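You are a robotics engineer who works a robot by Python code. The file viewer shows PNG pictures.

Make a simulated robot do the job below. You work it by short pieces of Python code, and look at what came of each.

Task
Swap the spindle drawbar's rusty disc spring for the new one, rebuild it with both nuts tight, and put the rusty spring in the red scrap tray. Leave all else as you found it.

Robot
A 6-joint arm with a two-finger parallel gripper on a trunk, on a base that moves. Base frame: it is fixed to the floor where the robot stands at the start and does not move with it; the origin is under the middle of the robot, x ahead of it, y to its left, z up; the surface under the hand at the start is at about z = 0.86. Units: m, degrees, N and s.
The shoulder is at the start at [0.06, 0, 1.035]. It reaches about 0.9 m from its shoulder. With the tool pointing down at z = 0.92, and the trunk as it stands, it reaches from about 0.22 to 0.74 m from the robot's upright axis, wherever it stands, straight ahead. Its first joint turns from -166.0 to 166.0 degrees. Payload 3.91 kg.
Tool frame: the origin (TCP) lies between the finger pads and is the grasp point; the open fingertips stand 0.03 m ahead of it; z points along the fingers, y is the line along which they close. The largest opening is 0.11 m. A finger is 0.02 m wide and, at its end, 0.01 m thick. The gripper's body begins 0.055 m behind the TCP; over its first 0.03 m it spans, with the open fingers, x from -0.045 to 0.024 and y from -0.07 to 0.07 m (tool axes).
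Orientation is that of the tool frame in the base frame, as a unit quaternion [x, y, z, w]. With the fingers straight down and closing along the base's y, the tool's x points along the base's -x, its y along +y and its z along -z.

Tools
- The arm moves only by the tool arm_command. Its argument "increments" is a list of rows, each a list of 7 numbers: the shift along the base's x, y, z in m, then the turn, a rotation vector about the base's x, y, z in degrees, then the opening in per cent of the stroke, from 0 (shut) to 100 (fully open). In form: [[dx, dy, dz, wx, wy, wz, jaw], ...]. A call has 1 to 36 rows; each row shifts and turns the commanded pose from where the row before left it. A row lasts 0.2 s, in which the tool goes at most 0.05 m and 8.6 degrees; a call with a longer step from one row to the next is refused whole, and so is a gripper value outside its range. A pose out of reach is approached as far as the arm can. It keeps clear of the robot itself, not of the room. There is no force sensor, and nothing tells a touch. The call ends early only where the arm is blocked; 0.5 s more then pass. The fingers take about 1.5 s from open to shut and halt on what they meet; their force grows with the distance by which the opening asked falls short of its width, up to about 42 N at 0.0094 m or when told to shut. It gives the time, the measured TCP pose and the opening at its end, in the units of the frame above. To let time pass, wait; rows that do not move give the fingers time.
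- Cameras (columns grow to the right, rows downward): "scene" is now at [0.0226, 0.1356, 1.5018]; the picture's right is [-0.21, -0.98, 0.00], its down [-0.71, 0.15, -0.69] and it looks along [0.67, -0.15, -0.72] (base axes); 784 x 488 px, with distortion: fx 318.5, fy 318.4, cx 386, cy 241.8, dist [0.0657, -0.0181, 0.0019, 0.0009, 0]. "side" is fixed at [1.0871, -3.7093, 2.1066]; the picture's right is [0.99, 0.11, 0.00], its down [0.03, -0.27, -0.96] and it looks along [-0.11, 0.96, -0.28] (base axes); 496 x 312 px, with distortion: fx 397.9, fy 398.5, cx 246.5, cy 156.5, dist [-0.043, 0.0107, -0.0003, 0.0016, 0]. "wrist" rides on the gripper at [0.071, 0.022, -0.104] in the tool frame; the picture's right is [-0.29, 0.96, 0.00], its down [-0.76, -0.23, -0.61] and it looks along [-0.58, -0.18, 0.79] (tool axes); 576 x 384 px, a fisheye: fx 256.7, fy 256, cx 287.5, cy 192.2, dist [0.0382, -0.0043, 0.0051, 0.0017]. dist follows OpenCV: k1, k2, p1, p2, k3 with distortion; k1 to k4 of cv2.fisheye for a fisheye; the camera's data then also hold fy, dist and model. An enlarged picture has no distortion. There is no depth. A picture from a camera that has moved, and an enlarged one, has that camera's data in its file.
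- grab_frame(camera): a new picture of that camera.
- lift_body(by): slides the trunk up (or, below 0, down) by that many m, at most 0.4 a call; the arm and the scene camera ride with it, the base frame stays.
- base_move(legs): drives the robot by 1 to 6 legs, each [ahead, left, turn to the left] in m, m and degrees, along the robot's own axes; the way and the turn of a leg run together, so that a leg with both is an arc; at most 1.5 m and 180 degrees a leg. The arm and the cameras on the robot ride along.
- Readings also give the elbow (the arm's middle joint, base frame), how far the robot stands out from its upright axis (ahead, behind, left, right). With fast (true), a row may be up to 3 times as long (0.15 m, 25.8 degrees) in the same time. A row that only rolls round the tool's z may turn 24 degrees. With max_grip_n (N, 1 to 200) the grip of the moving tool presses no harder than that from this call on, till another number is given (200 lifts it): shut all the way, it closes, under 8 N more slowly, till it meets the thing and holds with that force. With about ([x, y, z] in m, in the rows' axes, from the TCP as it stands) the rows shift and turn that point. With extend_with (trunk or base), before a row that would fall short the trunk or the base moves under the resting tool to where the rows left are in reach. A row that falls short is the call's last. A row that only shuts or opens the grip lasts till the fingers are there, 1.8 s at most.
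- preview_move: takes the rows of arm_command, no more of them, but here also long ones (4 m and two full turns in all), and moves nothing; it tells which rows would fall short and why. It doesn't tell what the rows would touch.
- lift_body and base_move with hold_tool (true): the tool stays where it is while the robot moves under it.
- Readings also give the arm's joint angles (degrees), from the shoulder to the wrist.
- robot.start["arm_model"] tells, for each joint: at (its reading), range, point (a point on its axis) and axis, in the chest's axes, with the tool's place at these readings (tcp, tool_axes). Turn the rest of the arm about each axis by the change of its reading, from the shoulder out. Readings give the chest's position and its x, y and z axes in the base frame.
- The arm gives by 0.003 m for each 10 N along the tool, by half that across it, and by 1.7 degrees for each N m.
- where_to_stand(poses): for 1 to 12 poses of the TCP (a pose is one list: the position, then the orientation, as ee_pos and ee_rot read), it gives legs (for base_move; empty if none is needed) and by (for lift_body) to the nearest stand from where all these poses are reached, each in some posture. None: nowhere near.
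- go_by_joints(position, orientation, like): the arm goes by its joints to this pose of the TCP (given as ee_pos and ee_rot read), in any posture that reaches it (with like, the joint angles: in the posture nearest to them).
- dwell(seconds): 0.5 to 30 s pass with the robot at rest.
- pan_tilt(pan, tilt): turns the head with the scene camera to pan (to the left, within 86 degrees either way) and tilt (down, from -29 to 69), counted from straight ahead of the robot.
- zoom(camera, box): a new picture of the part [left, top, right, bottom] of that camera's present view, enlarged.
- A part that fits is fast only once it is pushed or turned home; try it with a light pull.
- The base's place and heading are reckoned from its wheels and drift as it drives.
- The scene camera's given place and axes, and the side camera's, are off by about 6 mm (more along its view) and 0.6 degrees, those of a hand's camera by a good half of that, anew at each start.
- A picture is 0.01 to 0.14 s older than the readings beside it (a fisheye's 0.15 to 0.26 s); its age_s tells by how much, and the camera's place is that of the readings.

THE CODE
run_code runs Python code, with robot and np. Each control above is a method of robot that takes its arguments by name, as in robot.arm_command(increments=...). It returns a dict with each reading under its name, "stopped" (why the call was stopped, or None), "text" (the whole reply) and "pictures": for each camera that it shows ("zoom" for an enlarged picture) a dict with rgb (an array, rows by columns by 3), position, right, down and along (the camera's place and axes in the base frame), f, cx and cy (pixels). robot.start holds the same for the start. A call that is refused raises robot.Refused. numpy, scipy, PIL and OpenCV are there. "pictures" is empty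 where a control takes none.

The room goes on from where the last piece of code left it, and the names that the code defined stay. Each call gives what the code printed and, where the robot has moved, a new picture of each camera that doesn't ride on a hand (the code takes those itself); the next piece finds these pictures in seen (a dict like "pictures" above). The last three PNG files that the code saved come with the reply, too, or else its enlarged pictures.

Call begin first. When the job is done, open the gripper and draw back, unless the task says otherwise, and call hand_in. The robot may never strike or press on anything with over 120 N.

Request:
begin()

```text
The code runs in /workdir/runs/start0.
t: 0.0
ee_pos: [0.4032, 0.0053, 1.2081]
ee_rot: [0.0, 1.0, 0.0, 0.0]
width: 0.1102
joint angles: [-0.7, 5.5, 0.0, 77.2, 0.0, 97.3, 0.7]
elbow: [0.0633, 0.0014, 1.3999]
trunk travel left (down, up): [-0.475, 0.115]
robot x, y, heading: [-0.0007, 0.0021, -0.3]
stands out: [0.448, 0.296, 0.296, 0.296]
chest position: [0.0005, -0.0003, 1.0351]
chest axes: [[1.0, 0.0, -0.0003], [0.0, 1.0, -0.0005], [0.0003, 0.0005, 1.0]]
head pan, tilt: [-12.3, 46.5]
at 0 s; pictures: scene, side
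```

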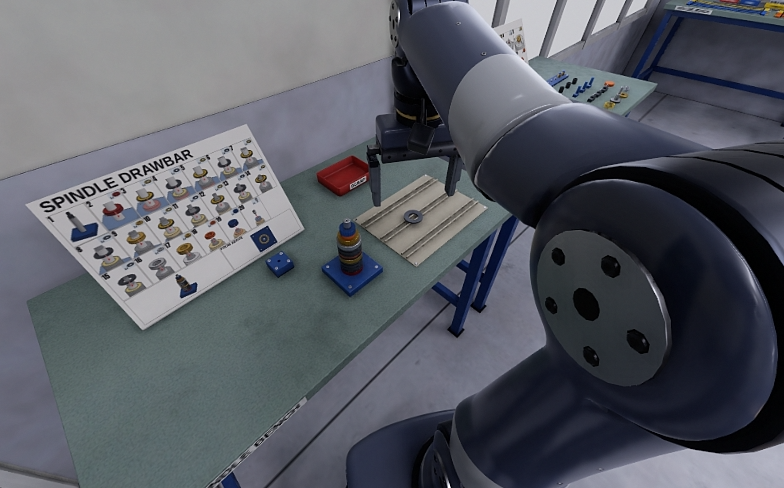

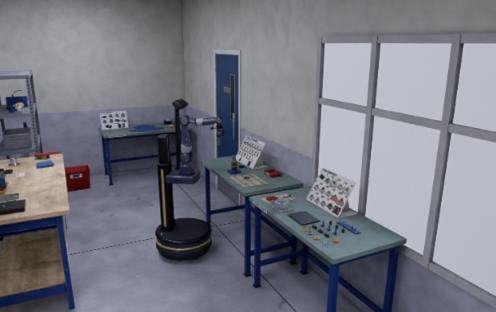

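```python
from PIL import Image
import cv2
def save(p,name,scale=1):
    im=Image.fromarray(p['rgb'] if isinstance(p,dict) else p)
    if scale!=1: im=im.resize((int(im.width*scale),int(im.height*scale)),Image.LANCZOS)
    im.save(name)
r=robot.zoom(camera='scene',box=[20,110,320,340]); save(r['pictures']['zoom'],'a.png'); print(r['pictures']['zoom']['rgb'].shape)
r=robot.zoom(camera='scene',box=[300,195,410,305]); save(r['pictures']['zoom'],'b.png')
r=robot.grab_frame(camera='wrist'); save(r['pictures']['wrist'],'c.png',2)
print(r['text']); print({k:v for k,v in r['pictures']['wrist'].items() if k!='rgb'})
print(robot.start['arm_model'])
```

```text
(488, 784, 3)
taken
{'position': array([0.3314, 0.0273, 1.3126]), 'right': array([2.902e-01, 9.570e-01, 1.000e-04]), 'down': array([ 0.7598, -0.2304,  0.6079]), 'along': array([ 0.5817, -0.1763, -0.7941]), 'f': 256.7, 'cx': 287.5, 'cy': 192.2, 'fy': 256.0, 'dist': array([ 0.0382, -0.0043,  0.0051,  0.0017]), 'model': 'fisheye', 'age_s': 0.203}
{'at': [-0.71, 5.55, 0.0, 77.2, 0.0, 97.25, 0.7], 'range': [[-164.0, 164.0], [-84.0, 118.0], [0.0, 0.0], [2.0, 152.0], [-164.0, 164.0], [-115.0, 115.0], [-172.0, 172.0]], 'point': [[0.0598, -0.0004, -0.1655], [0.0597, -0.0005, 0.0002], [0.0703, -0.0004, 0.1089], [0.0649, -0.0006, 0.3654], [0.1754, 0.0008, 0.3492], [0.402, 0.0036, 0.3781], [0.402, 0.0036, 0.3081]], 'axis': [[0.0003, 0.0005, -1.0], [-0.0124, 0.9999, 0.0004], [0.0, 0.0, 0.0], [-0.0124, 0.9999, 0.0004], [0.9919, 0.0122, 0.1265], [-0.0124, 0.9999, 0.0004], [0.0003, 0.0004, -1.0]], 'slides': [False, False, False, False, False, False, False], 'tcp': [0.4021, 0.0037, 0.1731], 'tool_axes': [[-1.0, -0.0001, -0.0003], [-0.0001, 1.0, 0.0004], [0.0003, 0.0004, -1.0]]}
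at 0 s; pictures: a.png, b.png, c.png
```

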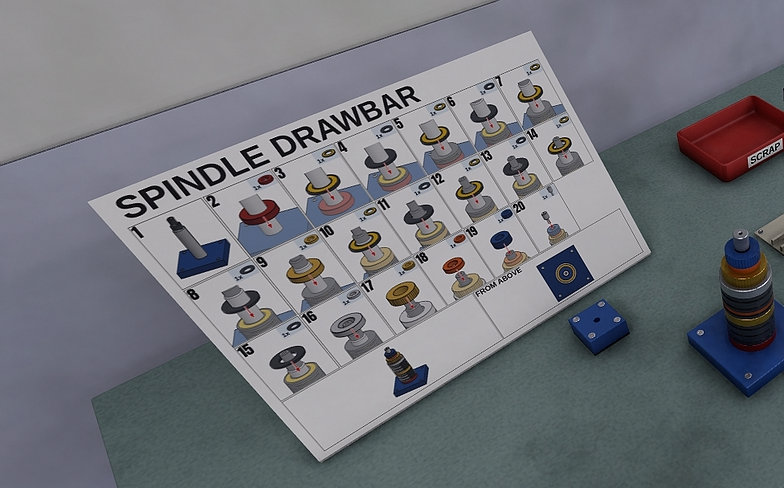

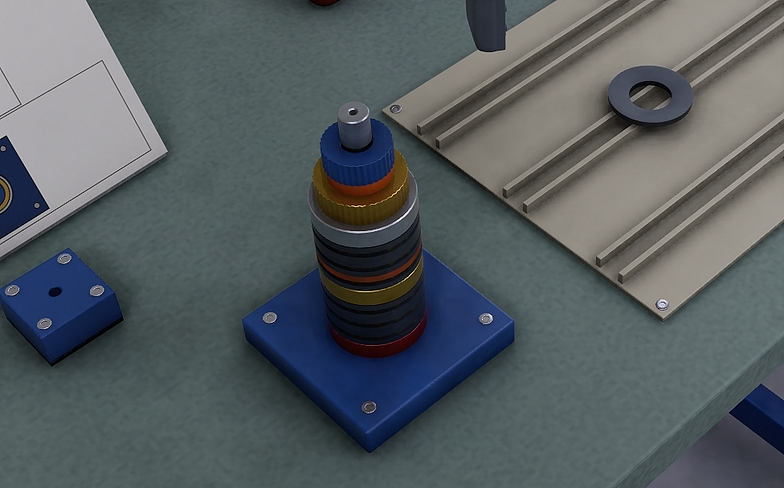

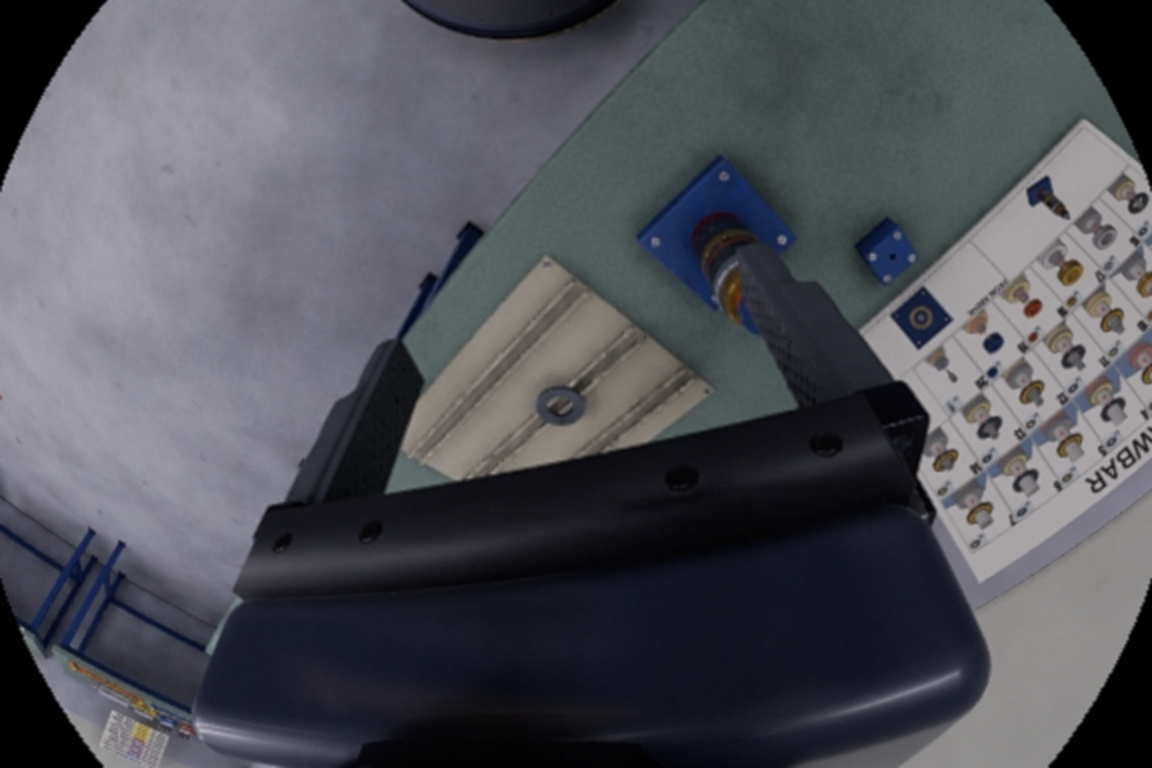

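```python
r=robot.zoom(camera='scene',box=[55,175,185,256]); save(r['pictures']['zoom'],'a.png',1.5)
r=robot.zoom(camera='scene',box=[160,135,290,216]); save(r['pictures']['zoom'],'b.png',1.5)
r=robot.zoom(camera='scene',box=[100,205,290,315]); save(r['pictures']['zoom'],'c.png',1.5)
```

```text
at 0 s; pictures: a.png, b.png, c.png
```

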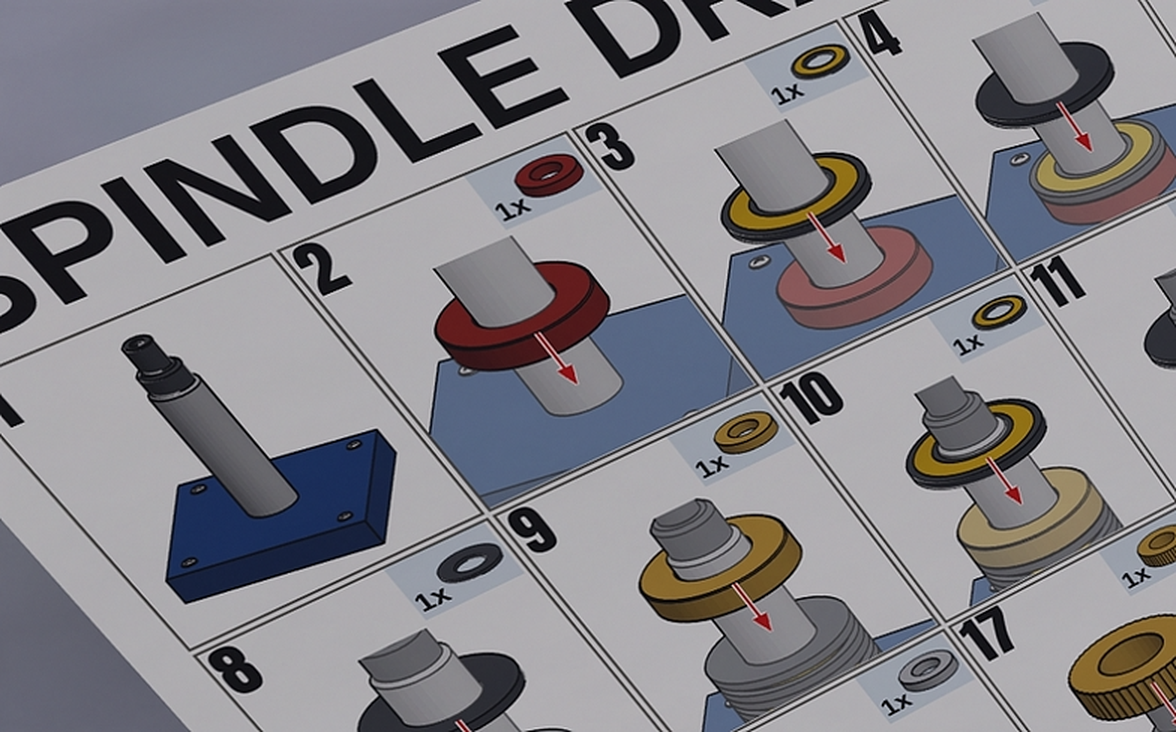

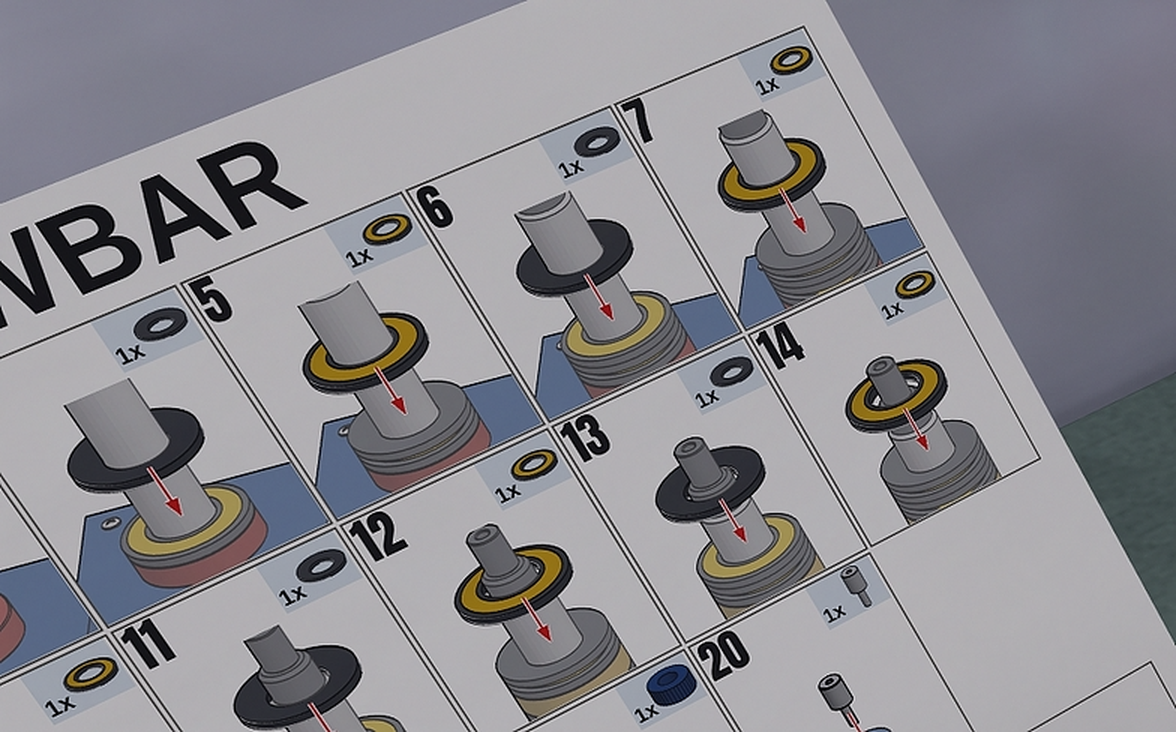

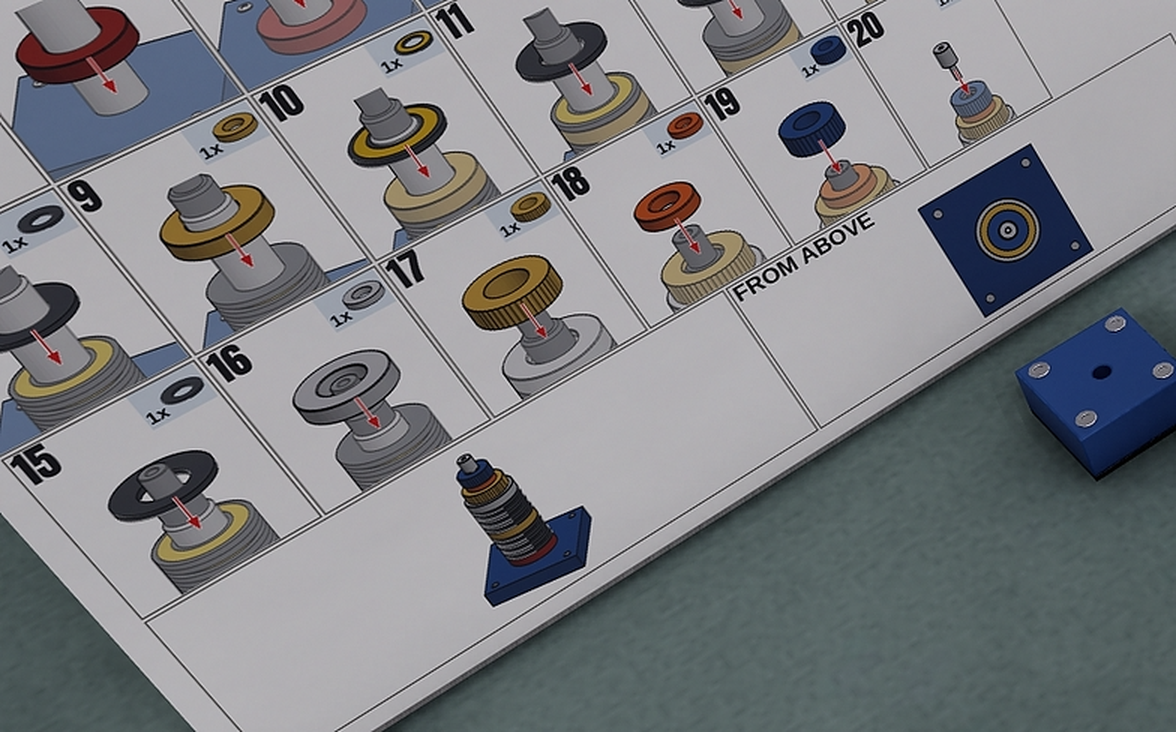

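```python
r=robot.zoom(camera='scene',box=[315,213,385,283]); save(r['pictures']['zoom'],'a.png',2)
print({k:v for k,v in r['pictures']['zoom'].items() if k!='rgb'})
r=robot.zoom(camera='scene',box=[340,165,500,275]); save(r['pictures']['zoom'],'b.png',1.5)
r=robot.zoom(camera='side',box=[180,120,330,215]); save(r['pictures']['zoom'],'c.png',2)
print(robot.start.keys())
print({k:v for k,v in robot.start['pictures']['scene'].items() if k!='rgb'})
```

```text
{'position': array([0.0226, 0.1356, 1.5018]), 'right': array([-2.126e-01, -9.771e-01,  5.000e-04]), 'down': array([-0.7085,  0.1538, -0.6887]), 'along': array([ 0.6729, -0.1468, -0.725 ]), 'f': 2223.2, 'cx': 642.7, 'cy': 200.9, 'age_s': 0.035}
dict_keys(['stopped', 'text', 't', 'ee_pos', 'ee_rot', 'width', 'joint angles', 'elbow', 'trunk travel left (down, up)', 'robot x, y, heading', 'stands out', 'chest position', 'chest axes', 'head pan, tilt', 'pictures', 'arm_model'])
{'position': array([0.0226, 0.1356, 1.5018]), 'right': array([-2.126e-01, -9.771e-01,  5.000e-04]), 'down': array([-0.7085,  0.1538, -0.6887]), 'along': array([ 0.6729, -0.1468, -0.725 ]), 'f': 318.5, 'cx': 386.0, 'cy': 241.8, 'fy': 318.4, 'dist': array([ 0.0657, -0.0181,  0.0019,  0.0009,  0.    ]), 'model': 'radial', 'age_s': 0.035}
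at 0 s; pictures: a.png, b.png, c.png
```

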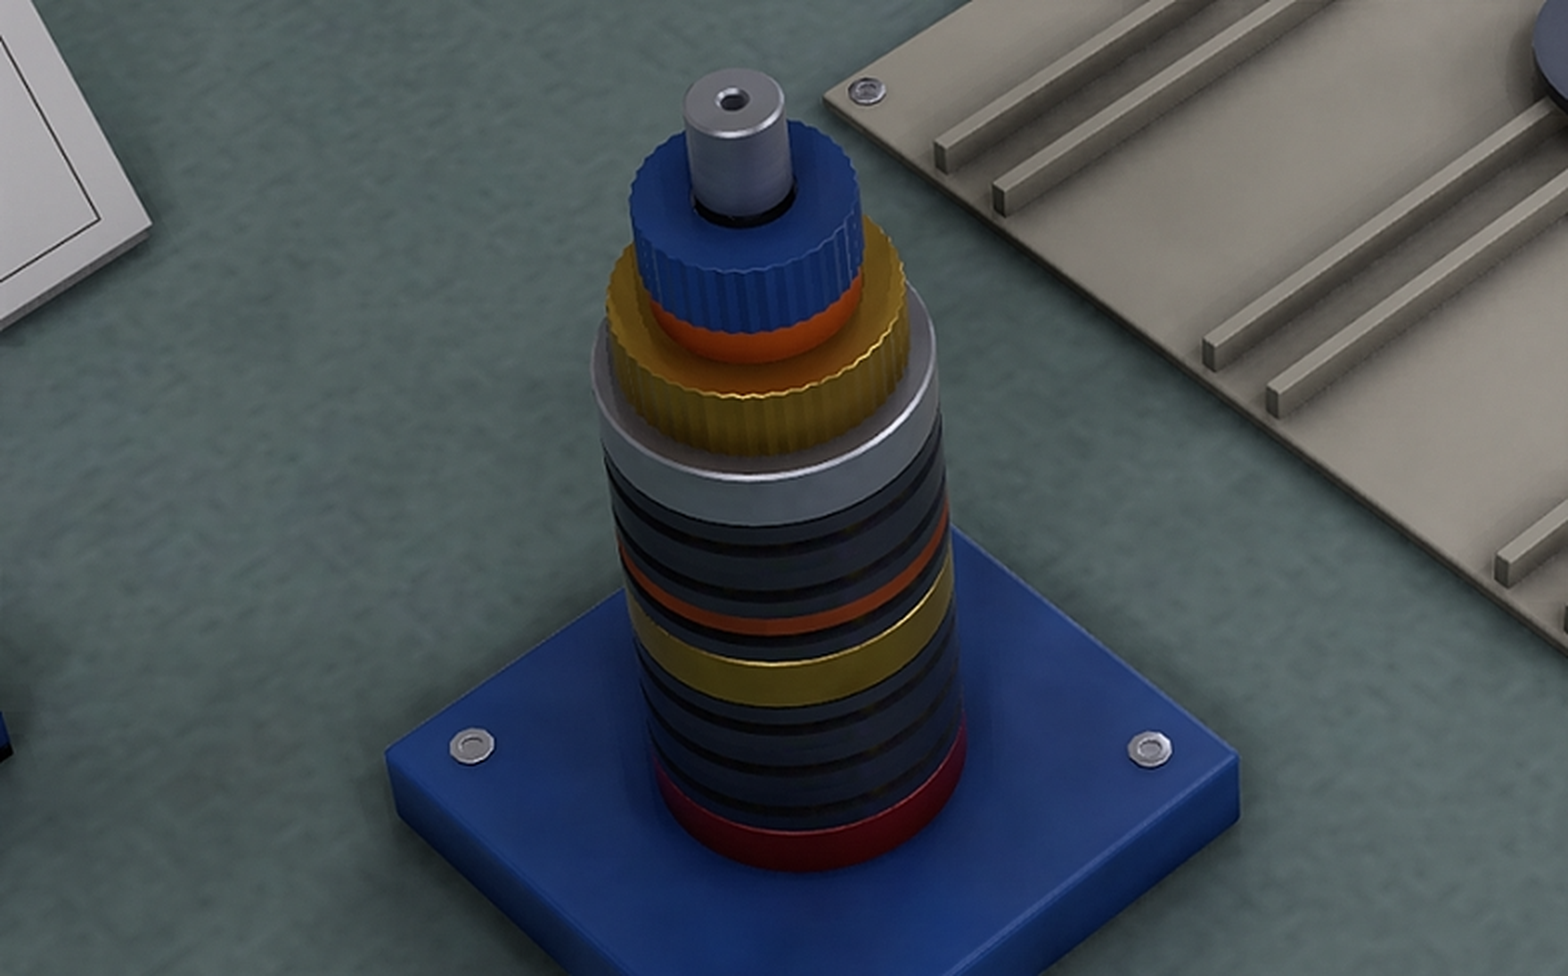

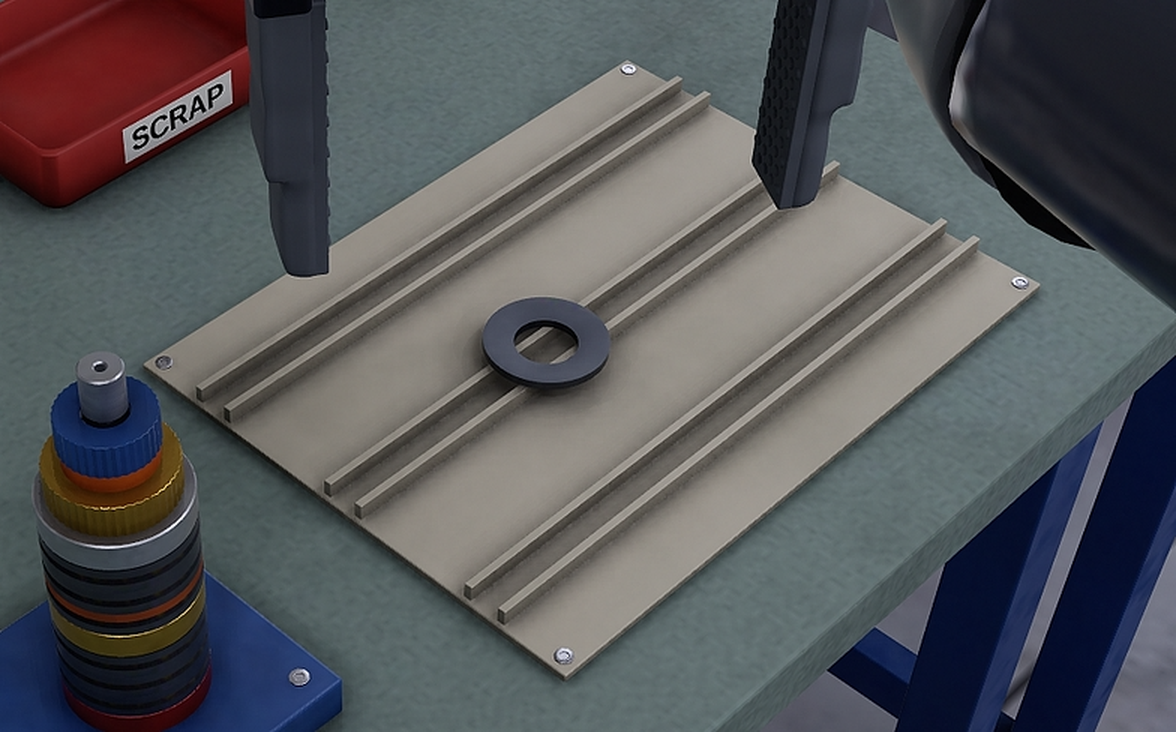

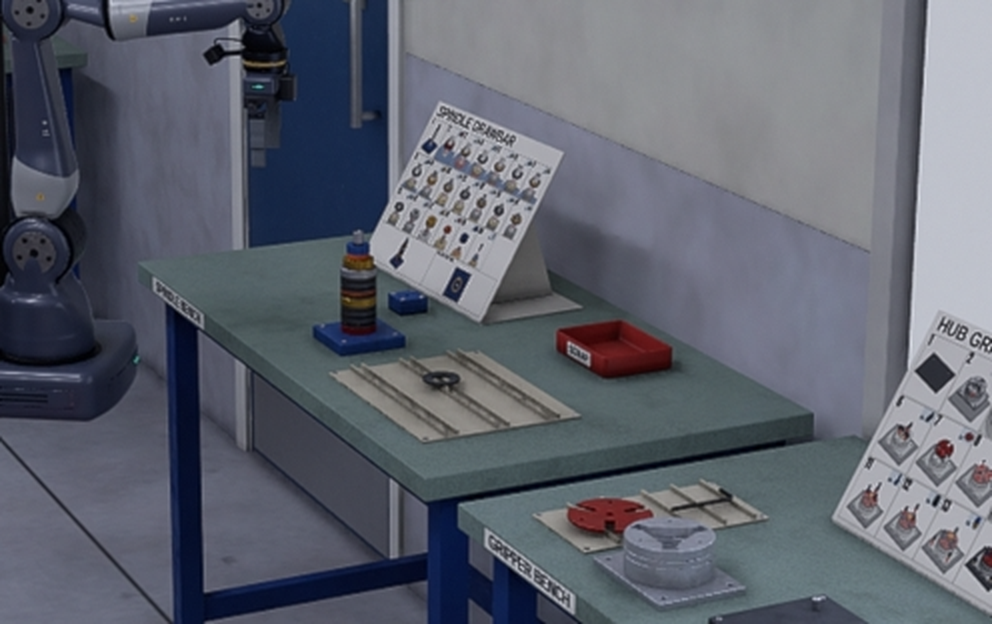

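```python
import time
from scipy.spatial.transform import Rotation as Rot
from scipy.optimize import least_squares
np.set_printoptions(precision=4,suppress=True,linewidth=160)
def camR(p): 
    M=np.array([p['right'],p['down'],p['along']]).T
    U,_,Vt=np.linalg.svd(M); return U@Vt
def Kof(p): return np.array([[p['f'],0,p['cx']],[0,p.get('fy',p['f']),p['cy']],[0,0,1.]])
def raycam(p,uv):
    uv=np.array(uv,float).reshape(-1,1,2); m=p.get('model')
    if m=='fisheye': n=cv2.fisheye.undistortPoints(uv,Kof(p),np.array(p['dist'],float))
    elif m is not None: n=cv2.undistortPoints(uv,Kof(p),np.array(p['dist'],float))
    else: n=cv2.undistortPoints(uv,Kof(p),None)
    n=n.reshape(-1,2); d=np.c_[n,np.ones(len(n))]
    return d/np.linalg.norm(d,axis=1)[:,None]
def ray(p,uv): return raycam(p,uv)@camR(p).T
def onz(p,uv,z):
    d=ray(p,uv); o=np.array(p['position']); t=(z-o[2])/d[:,2]; return (o+d*t[:,None]).squeeze()
def projcam(p,Xc):
    Xc=np.array(Xc,float).reshape(-1,3); m=p.get('model'); z=np.zeros(3)
    if m=='fisheye':
        r=np.hypot(Xc[:,0],Xc[:,1]); th=np.arctan2(r,Xc[:,2]); k=p['dist']
        td=th*(1+k[0]*th**2+k[1]*th**4+k[2]*th**6+k[3]*th**8); s=td/np.maximum(r,1e-12)
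        return np.c_[p['f']*Xc[:,0]*s+p['cx'],p['fy']*Xc[:,1]*s+p['cy']]
    x=Xc[:,0]/Xc[:,2]; y=Xc[:,1]/Xc[:,2]
    if m is not None:
        k1,k2,p1,p2,k3=p['dist']; r2=x*x+y*y; g=1+k1*r2+k2*r2**2+k3*r2**3
        x,y=x*g+2*p1*x*y+p2*(r2+2*x*x), y*g+p1*(r2+2*y*y)+2*p2*x*y
    return np.c_[p['f']*x+p['cx'],p.get('fy',p['f'])*y+p['cy']]
def proj(p,X):
    X=np.array(X,float).reshape(-1,3)
    return projcam(p,(X-np.array(p['position']))@camR(p))
def tri(obs):
    A=np.zeros((3,3));b=np.zeros(3)
    for p,uv in obs:
        d=ray(p,uv)[0];M=np.eye(3)-np.outer(d,d);A+=M;b+=M@np.array(p['position'])
    return np.linalg.solve(A,b)
S0=robot.start['pictures']['scene']
W0=robot.grab_frame(camera='wrist')['pictures']['wrist']
for n,a,b in [('matscrew near',(417,264.5),(547,264)),('matscrew far',(361.5,220),(708,391)),('newspring',(413.5,216),(561,405)),('plate screw',(349.8,286.5),(724,176)),('plate screw r',(376,266.5),(655,242)),('holder',(279,261),(892,257))]:
    print(n,tri([(S0,a),(W0,np.array(b)/2)]))
for n,a in [('tray',(343,176)),('edge',(310,397)),('edge2',(510,214)),('boardcorner',(304,229)),('boardcorner2',(143,330)),('matc',(486,207)),('matc',(428,174))]:
    print(n,onz(S0,a,0.86))
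```

```text
matscrew near [ 0.5114 -0.0531  0.8728]
matscrew far [0.6784 0.0642 0.9017]
newspring [ 0.6392 -0.0779  0.9216]
plate screw [0.4705 0.1217 0.8828]
plate screw r [0.5139 0.0499 0.8867]
holder [0.5904 0.287  0.8777]
tray [0.9556 0.084  0.86  ]
edge [0.2564 0.2305 0.86  ]
edge2 [ 0.6522 -0.3822  0.86  ]
boardcorner [0.7182 0.2255 0.86  ]
boardcorner2 [0.475  0.5706 0.86  ]
matc [ 0.6977 -0.3266  0.86  ]
matc [ 0.9047 -0.2058  0.86  ]
at 0 s; pictures: none, as the robot has not moved
```

```python
r=robot.zoom(camera='side',box=[130,90,330,280]); Z=r['pictures']['zoom']; save(Z,'a.png',3)
r=robot.zoom(camera='wrist',box=[300,60,420,180]); save(r['pictures']['zoom'],'b.png',2)
print({k:v for k,v in r['pictures']['zoom'].items() if k!='rgb'}, r['pictures']['zoom']['rgb'].shape)
r=robot.where_to_stand(poses=[[0.51,0.13,1.05,0,1,0,0],[0.6,0.29,0.92,0,1,0,0],[0.93,0.08,0.91,0,1,0,0],[0.84,-0.18,0.9,0,1,0,0],[0.68,-0.27,0.9,0,1,0,0]])
print(r['text'])
```

```text
{'position': array([0.3314, 0.0273, 1.3126]), 'right': array([0.2902, 0.957 , 0.0001]), 'down': array([ 0.7598, -0.2304,  0.6079]), 'along': array([ 0.5817, -0.1763, -0.7941]), 'f': 1014.1, 'cx': -48.9, 'cy': 624.3, 'age_s': 0.203} (576, 576, 3)
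legs: [[0.3, -0.15, 0.0]]
by: 0.1
at 0 s; pictures: scene, side, a.png, b.png
```

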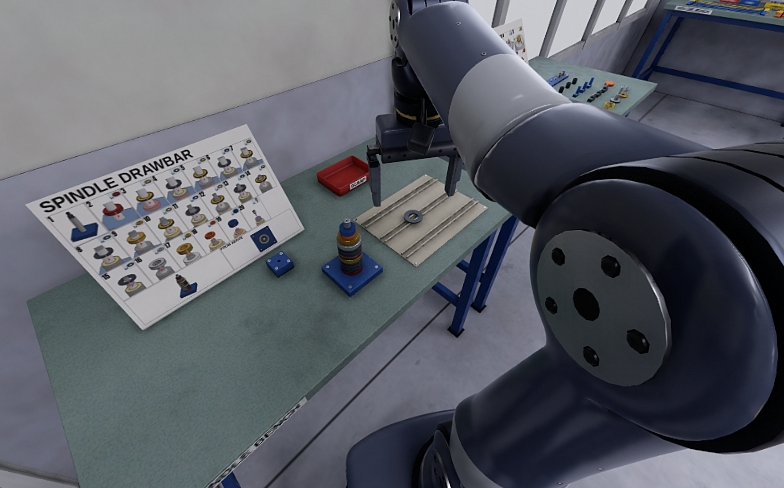

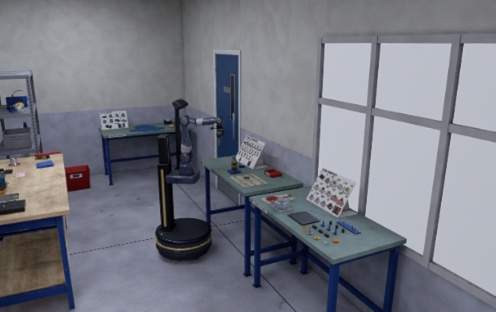

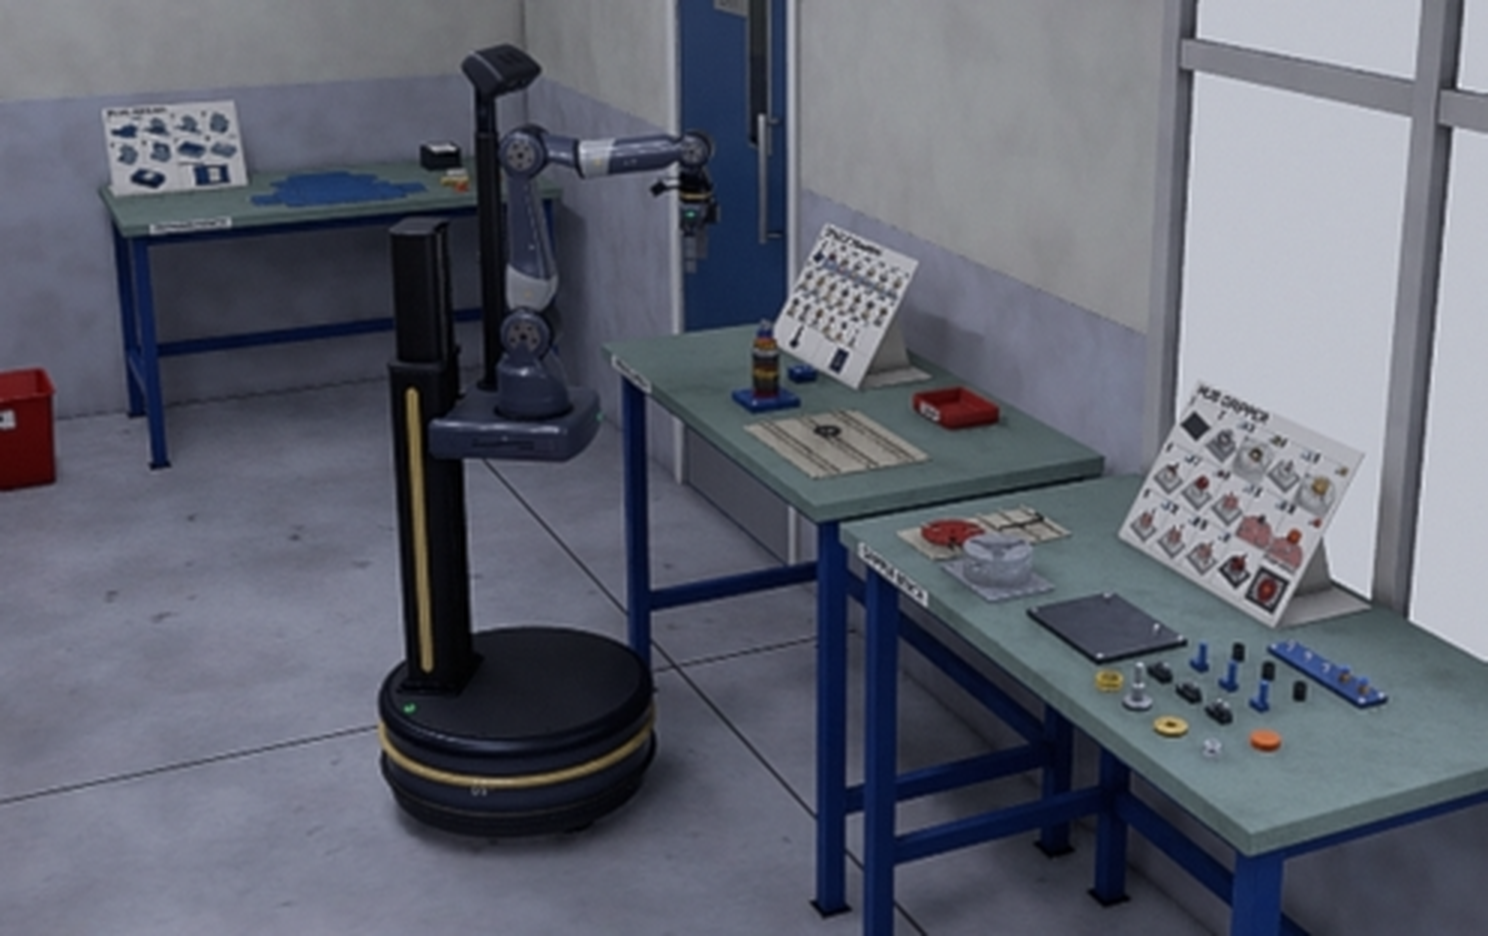

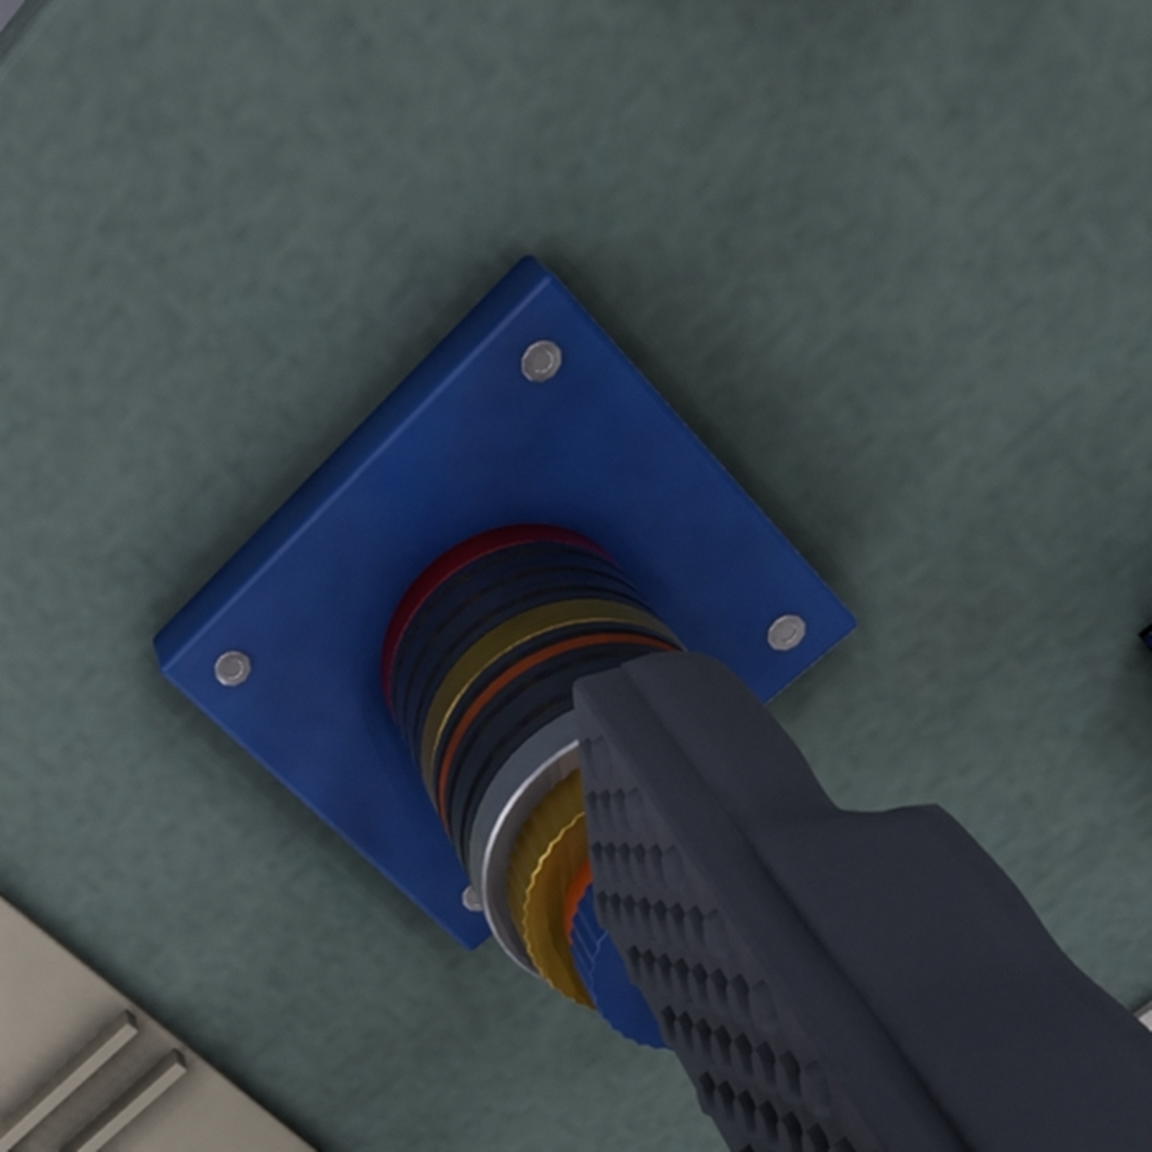

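```python
e=onz(S0,[(310,397),(400,313),(510,214)],0.86); print(e)
a=onz(S0,[(415,267.5),(486,207.5),(357,220),(428,174.5)],0.863); print(a)
for i,j in [(0,1),(2,3),(0,2),(1,3)]:
    d=a[j]-a[i]; print(np.degrees(np.arctan2(d[1],d[0])),np.linalg.norm(d))
r=robot.base_move(legs=[[0,0,33.5],[0.0,-0.29,0],[0.05,0,0]])
print(r['text'])
r=robot.pan_tilt(pan=0,tilt=52)
print(r['text'])
```

```text
[[ 0.2564  0.2305  0.86  ]
 [ 0.3923  0.0221  0.86  ]
 [ 0.6522 -0.3822  0.86  ]]
[[ 0.5108 -0.0471  0.863 ]
 [ 0.6923 -0.3234  0.863 ]
 [ 0.7206  0.0712  0.863 ]
 [ 0.8977 -0.2033  0.863 ]]
-56.69771956950996 0.3305982639209424
-57.16197528634354 0.32663317885800525
29.41165218462024 0.24084982791650159
30.323499853219793 0.2379696847951641
t: 4.5
ee_pos: [0.5339, 0.0084, 1.2079]
ee_rot: [-0.284, 0.959, -0.001, 0.0]
width: 0.1102
joint angles: [-0.7, 5.6, 0.0, 77.2, 0.0, 97.3, 0.7]
elbow: [0.251, -0.1811, 1.4007]
trunk travel left (down, up): [-0.475, 0.115]
robot x, y, heading: [0.2, -0.2149, 33.0]
stands out: [0.448, 0.296, 0.296, 0.296]
chest position: [0.1989, -0.2144, 1.0325]
chest axes: [[0.8386, 0.5448, -0.0003], [-0.5448, 0.8386, -0.0005], [0.0, 0.0006, 1.0]]
head pan, tilt: [-12.3, 46.5]
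t: 5.6
ee_pos: [0.5338, 0.0084, 1.208]
ee_rot: [-0.284, 0.959, -0.001, 0.0]
width: 0.1102
joint angles: [-0.7, 5.6, 0.0, 77.2, 0.0, 97.3, 0.7]
elbow: [0.251, -0.1811, 1.4007]
trunk travel left (down, up): [-0.475, 0.115]
robot x, y, heading: [0.2001, -0.2149, 33.0]
stands out: [0.448, 0.296, 0.296, 0.296]
chest position: [0.1988, -0.2143, 1.0325]
chest axes: [[0.8386, 0.5448, -0.0003], [-0.5448, 0.8386, -0.0005], [0.0, 0.0005, 1.0]]
head pan, tilt: [0.0, 52.0]
at 6 s; pictures: scene, side
```

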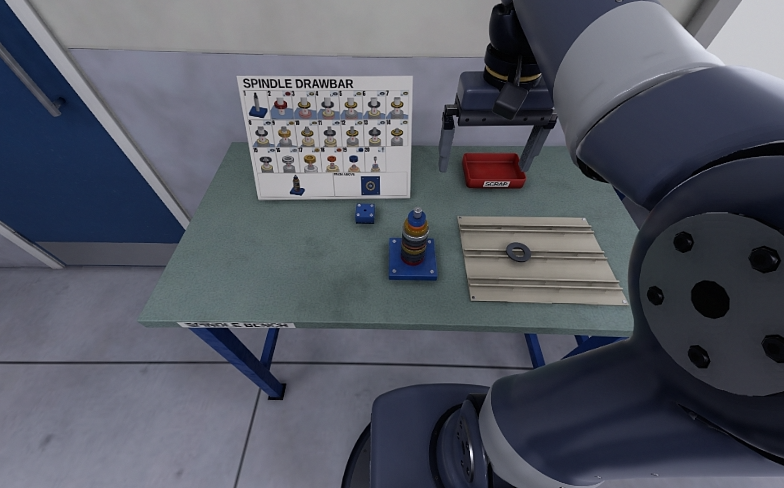

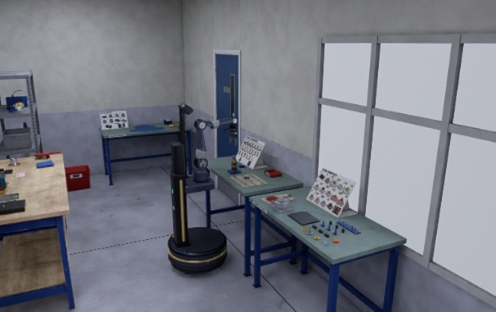

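```python
S1=seen['scene']; print({k:v for k,v in S1.items() if k!='rgb'})
O=np.array([0.2,-0.2149,0]); H=np.radians(33.0); Rb=Rot.from_euler('z',H).as_matrix()
def loc(X): return (np.array(X)-O)@Rb
for n,a,z in [('edgeL',(140,321),.86),('edgeM',(420,325),.86),('edgeR',(630,331),.86),('plat',(440,385),.86),('plate',(413,258),.875),('holder',(365,209),.885),('tray',(494,172),.87),('matNL',(470,301),.862),('matNR',(626,305),.862),('matFL',(458,216),.862),('matFR',(585,218),.862),('board',(410,198),.86)]:
    print(n,loc(onz(S1,a,z)))
r=robot.zoom(camera='scene',box=[232,70,420,204]); save(r['pictures']['zoom'],'a.png',2)
r=robot.zoom(camera='scene',box=[340,140,640,320]); save(r['pictures']['zoom'],'b.png',2)
```

```text
{'position': array([ 0.1308, -0.0766,  1.4939]), 'right': array([ 0.5443, -0.8389,  0.0005]), 'down': array([-0.6614, -0.4295, -0.6148]), 'along': array([ 0.516 ,  0.3343, -0.7887]), 'f': 318.5, 'cx': 386.0, 'cy': 241.8, 'fy': 318.4, 'dist': array([ 0.0657, -0.0181,  0.0019,  0.0009,  0.    ]), 'model': 'radial', 'age_s': 0.053}
edgeL [0.3058 0.6597 0.86  ]
edgeM [0.2914 0.0824 0.86  ]
edgeR [ 0.2845 -0.3378  0.86  ]
plat [0.1762 0.0536 0.86  ]
plate [0.4511 0.0893 0.875 ]
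holder [0.6016 0.2085 0.885 ]
tray [ 0.7663 -0.1667  0.87  ]
matNL [ 0.3461 -0.0301  0.862 ]
matNR [ 0.3409 -0.3551  0.862 ]
matFL [ 0.5975 -0.0394  0.862 ]
matFR [ 0.5894 -0.366   0.862 ]
board [0.6683 0.0853 0.86  ]
at 6 s; pictures: a.png, b.png
```

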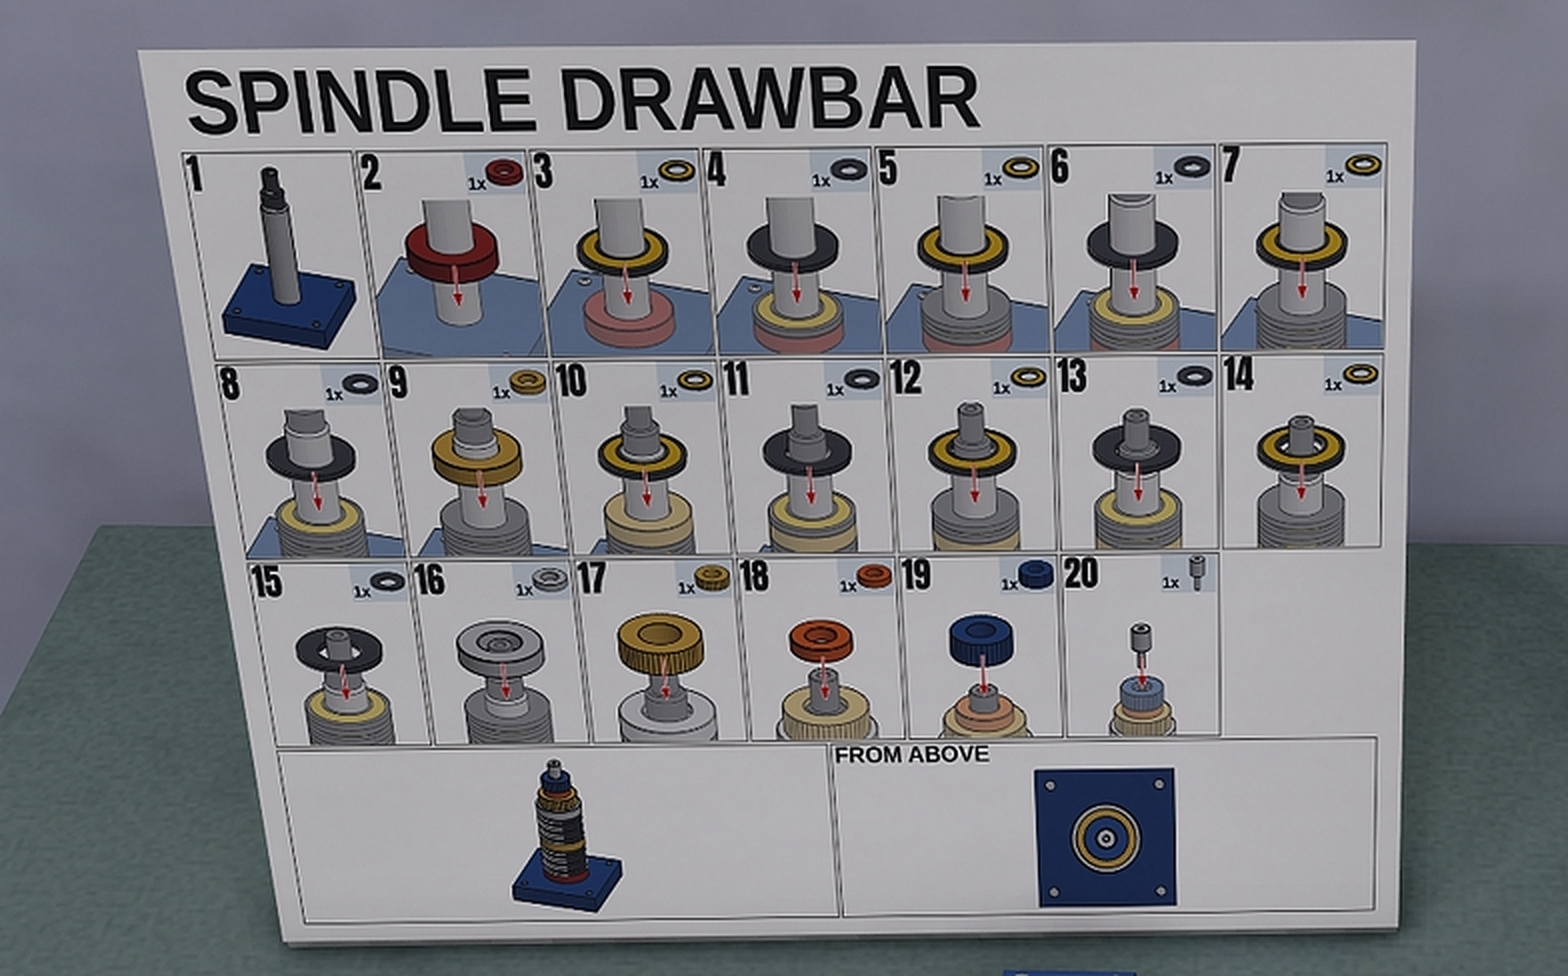

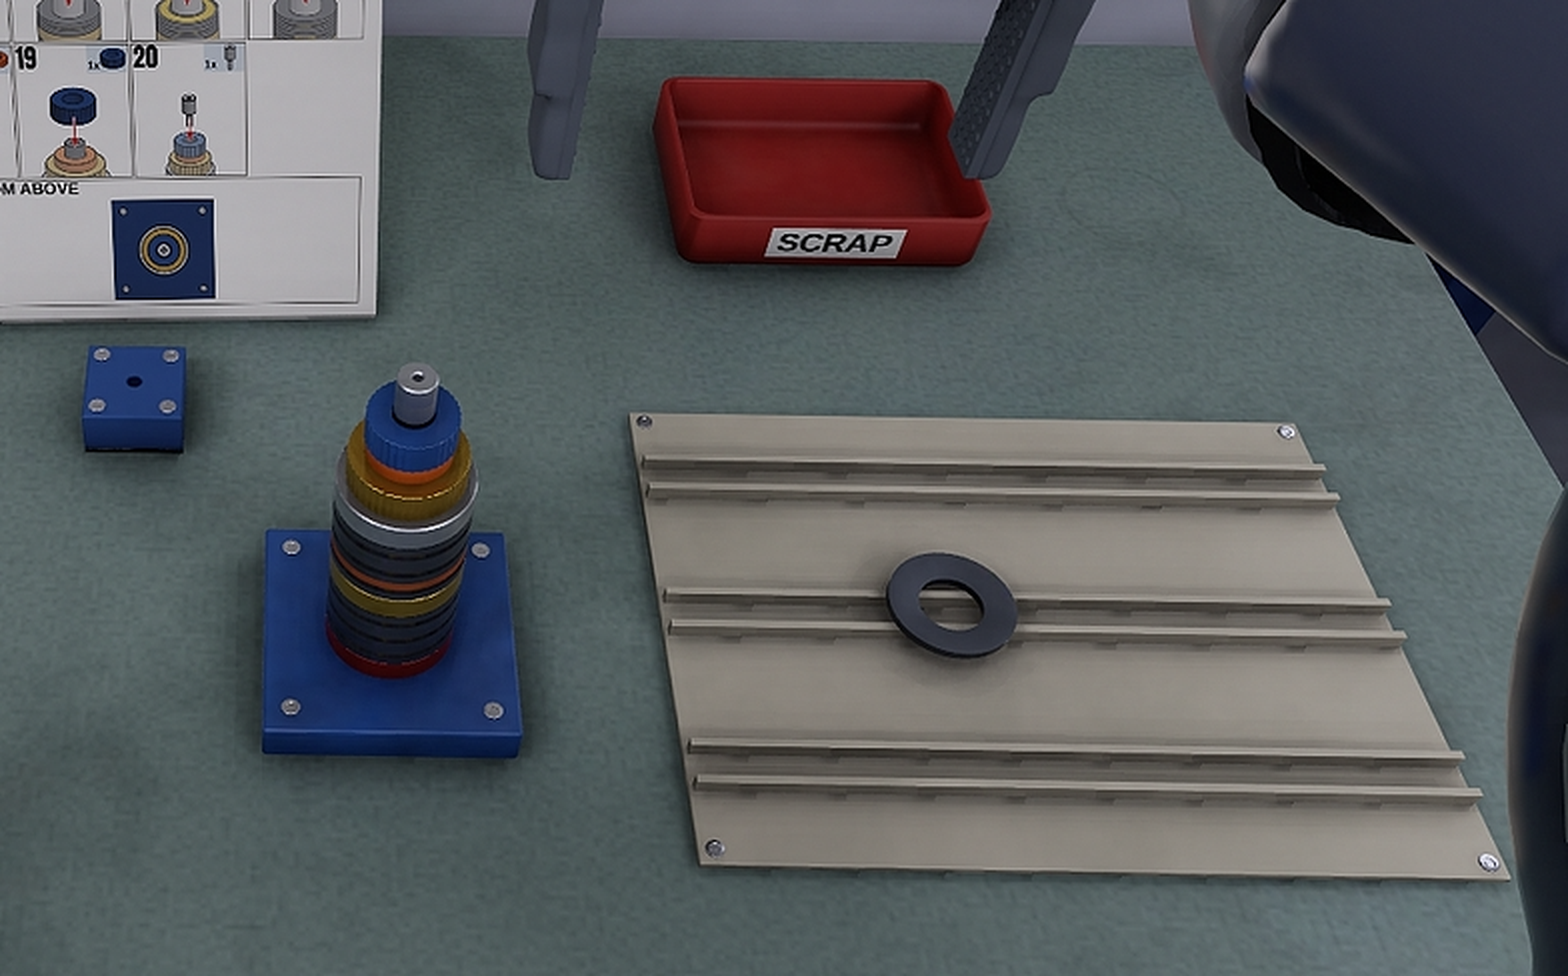

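```python
r=robot.base_move(legs=[[0.06,0,-1.3]])
print(r['text'])
r=robot.pan_tilt(pan=-12,tilt=55)
print(r['text']); print(r['ee_pos'],r['ee_rot'],r['width'])
```

```text
t: 6.9
ee_pos: [0.5864, 0.0313, 1.2077]
ee_rot: [-0.274, 0.962, -0.001, 0.001]
width: 0.1102
joint angles: [-0.7, 5.6, 0.0, 77.2, 0.0, 97.3, 0.7]
elbow: [0.3037, -0.1483, 1.3989]
trunk travel left (down, up): [-0.475, 0.115]
robot x, y, heading: [0.248, -0.1847, 31.6]
stands out: [0.448, 0.296, 0.296, 0.296]
chest position: [0.2482, -0.1838, 1.0341]
chest axes: [[0.8504, 0.5262, -0.0004], [-0.5262, 0.8504, -0.0005], [0.0001, 0.0006, 1.0]]
head pan, tilt: [0.0, 52.0]
t: 8.0
ee_pos: [0.5863, 0.0313, 1.2078]
ee_rot: [-0.274, 0.962, -0.001, 0.001]
width: 0.1102
joint angles: [-0.7, 5.6, 0.0, 77.2, 0.0, 97.3, 0.7]
elbow: [0.3037, -0.1483, 1.3989]
trunk travel left (down, up): [-0.475, 0.115]
robot x, y, heading: [0.2481, -0.1846, 31.7]
stands out: [0.448, 0.296, 0.296, 0.296]
chest position: [0.2481, -0.1838, 1.0341]
chest axes: [[0.8503, 0.5262, -0.0003], [-0.5262, 0.8503, -0.0005], [0.0, 0.0005, 1.0]]
head pan, tilt: [-12.0, 54.9]
[0.5863, 0.0313, 1.2078] [-0.274, 0.962, -0.001, 0.001] 0.1102
at 8 s; pictures: scene, side
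```

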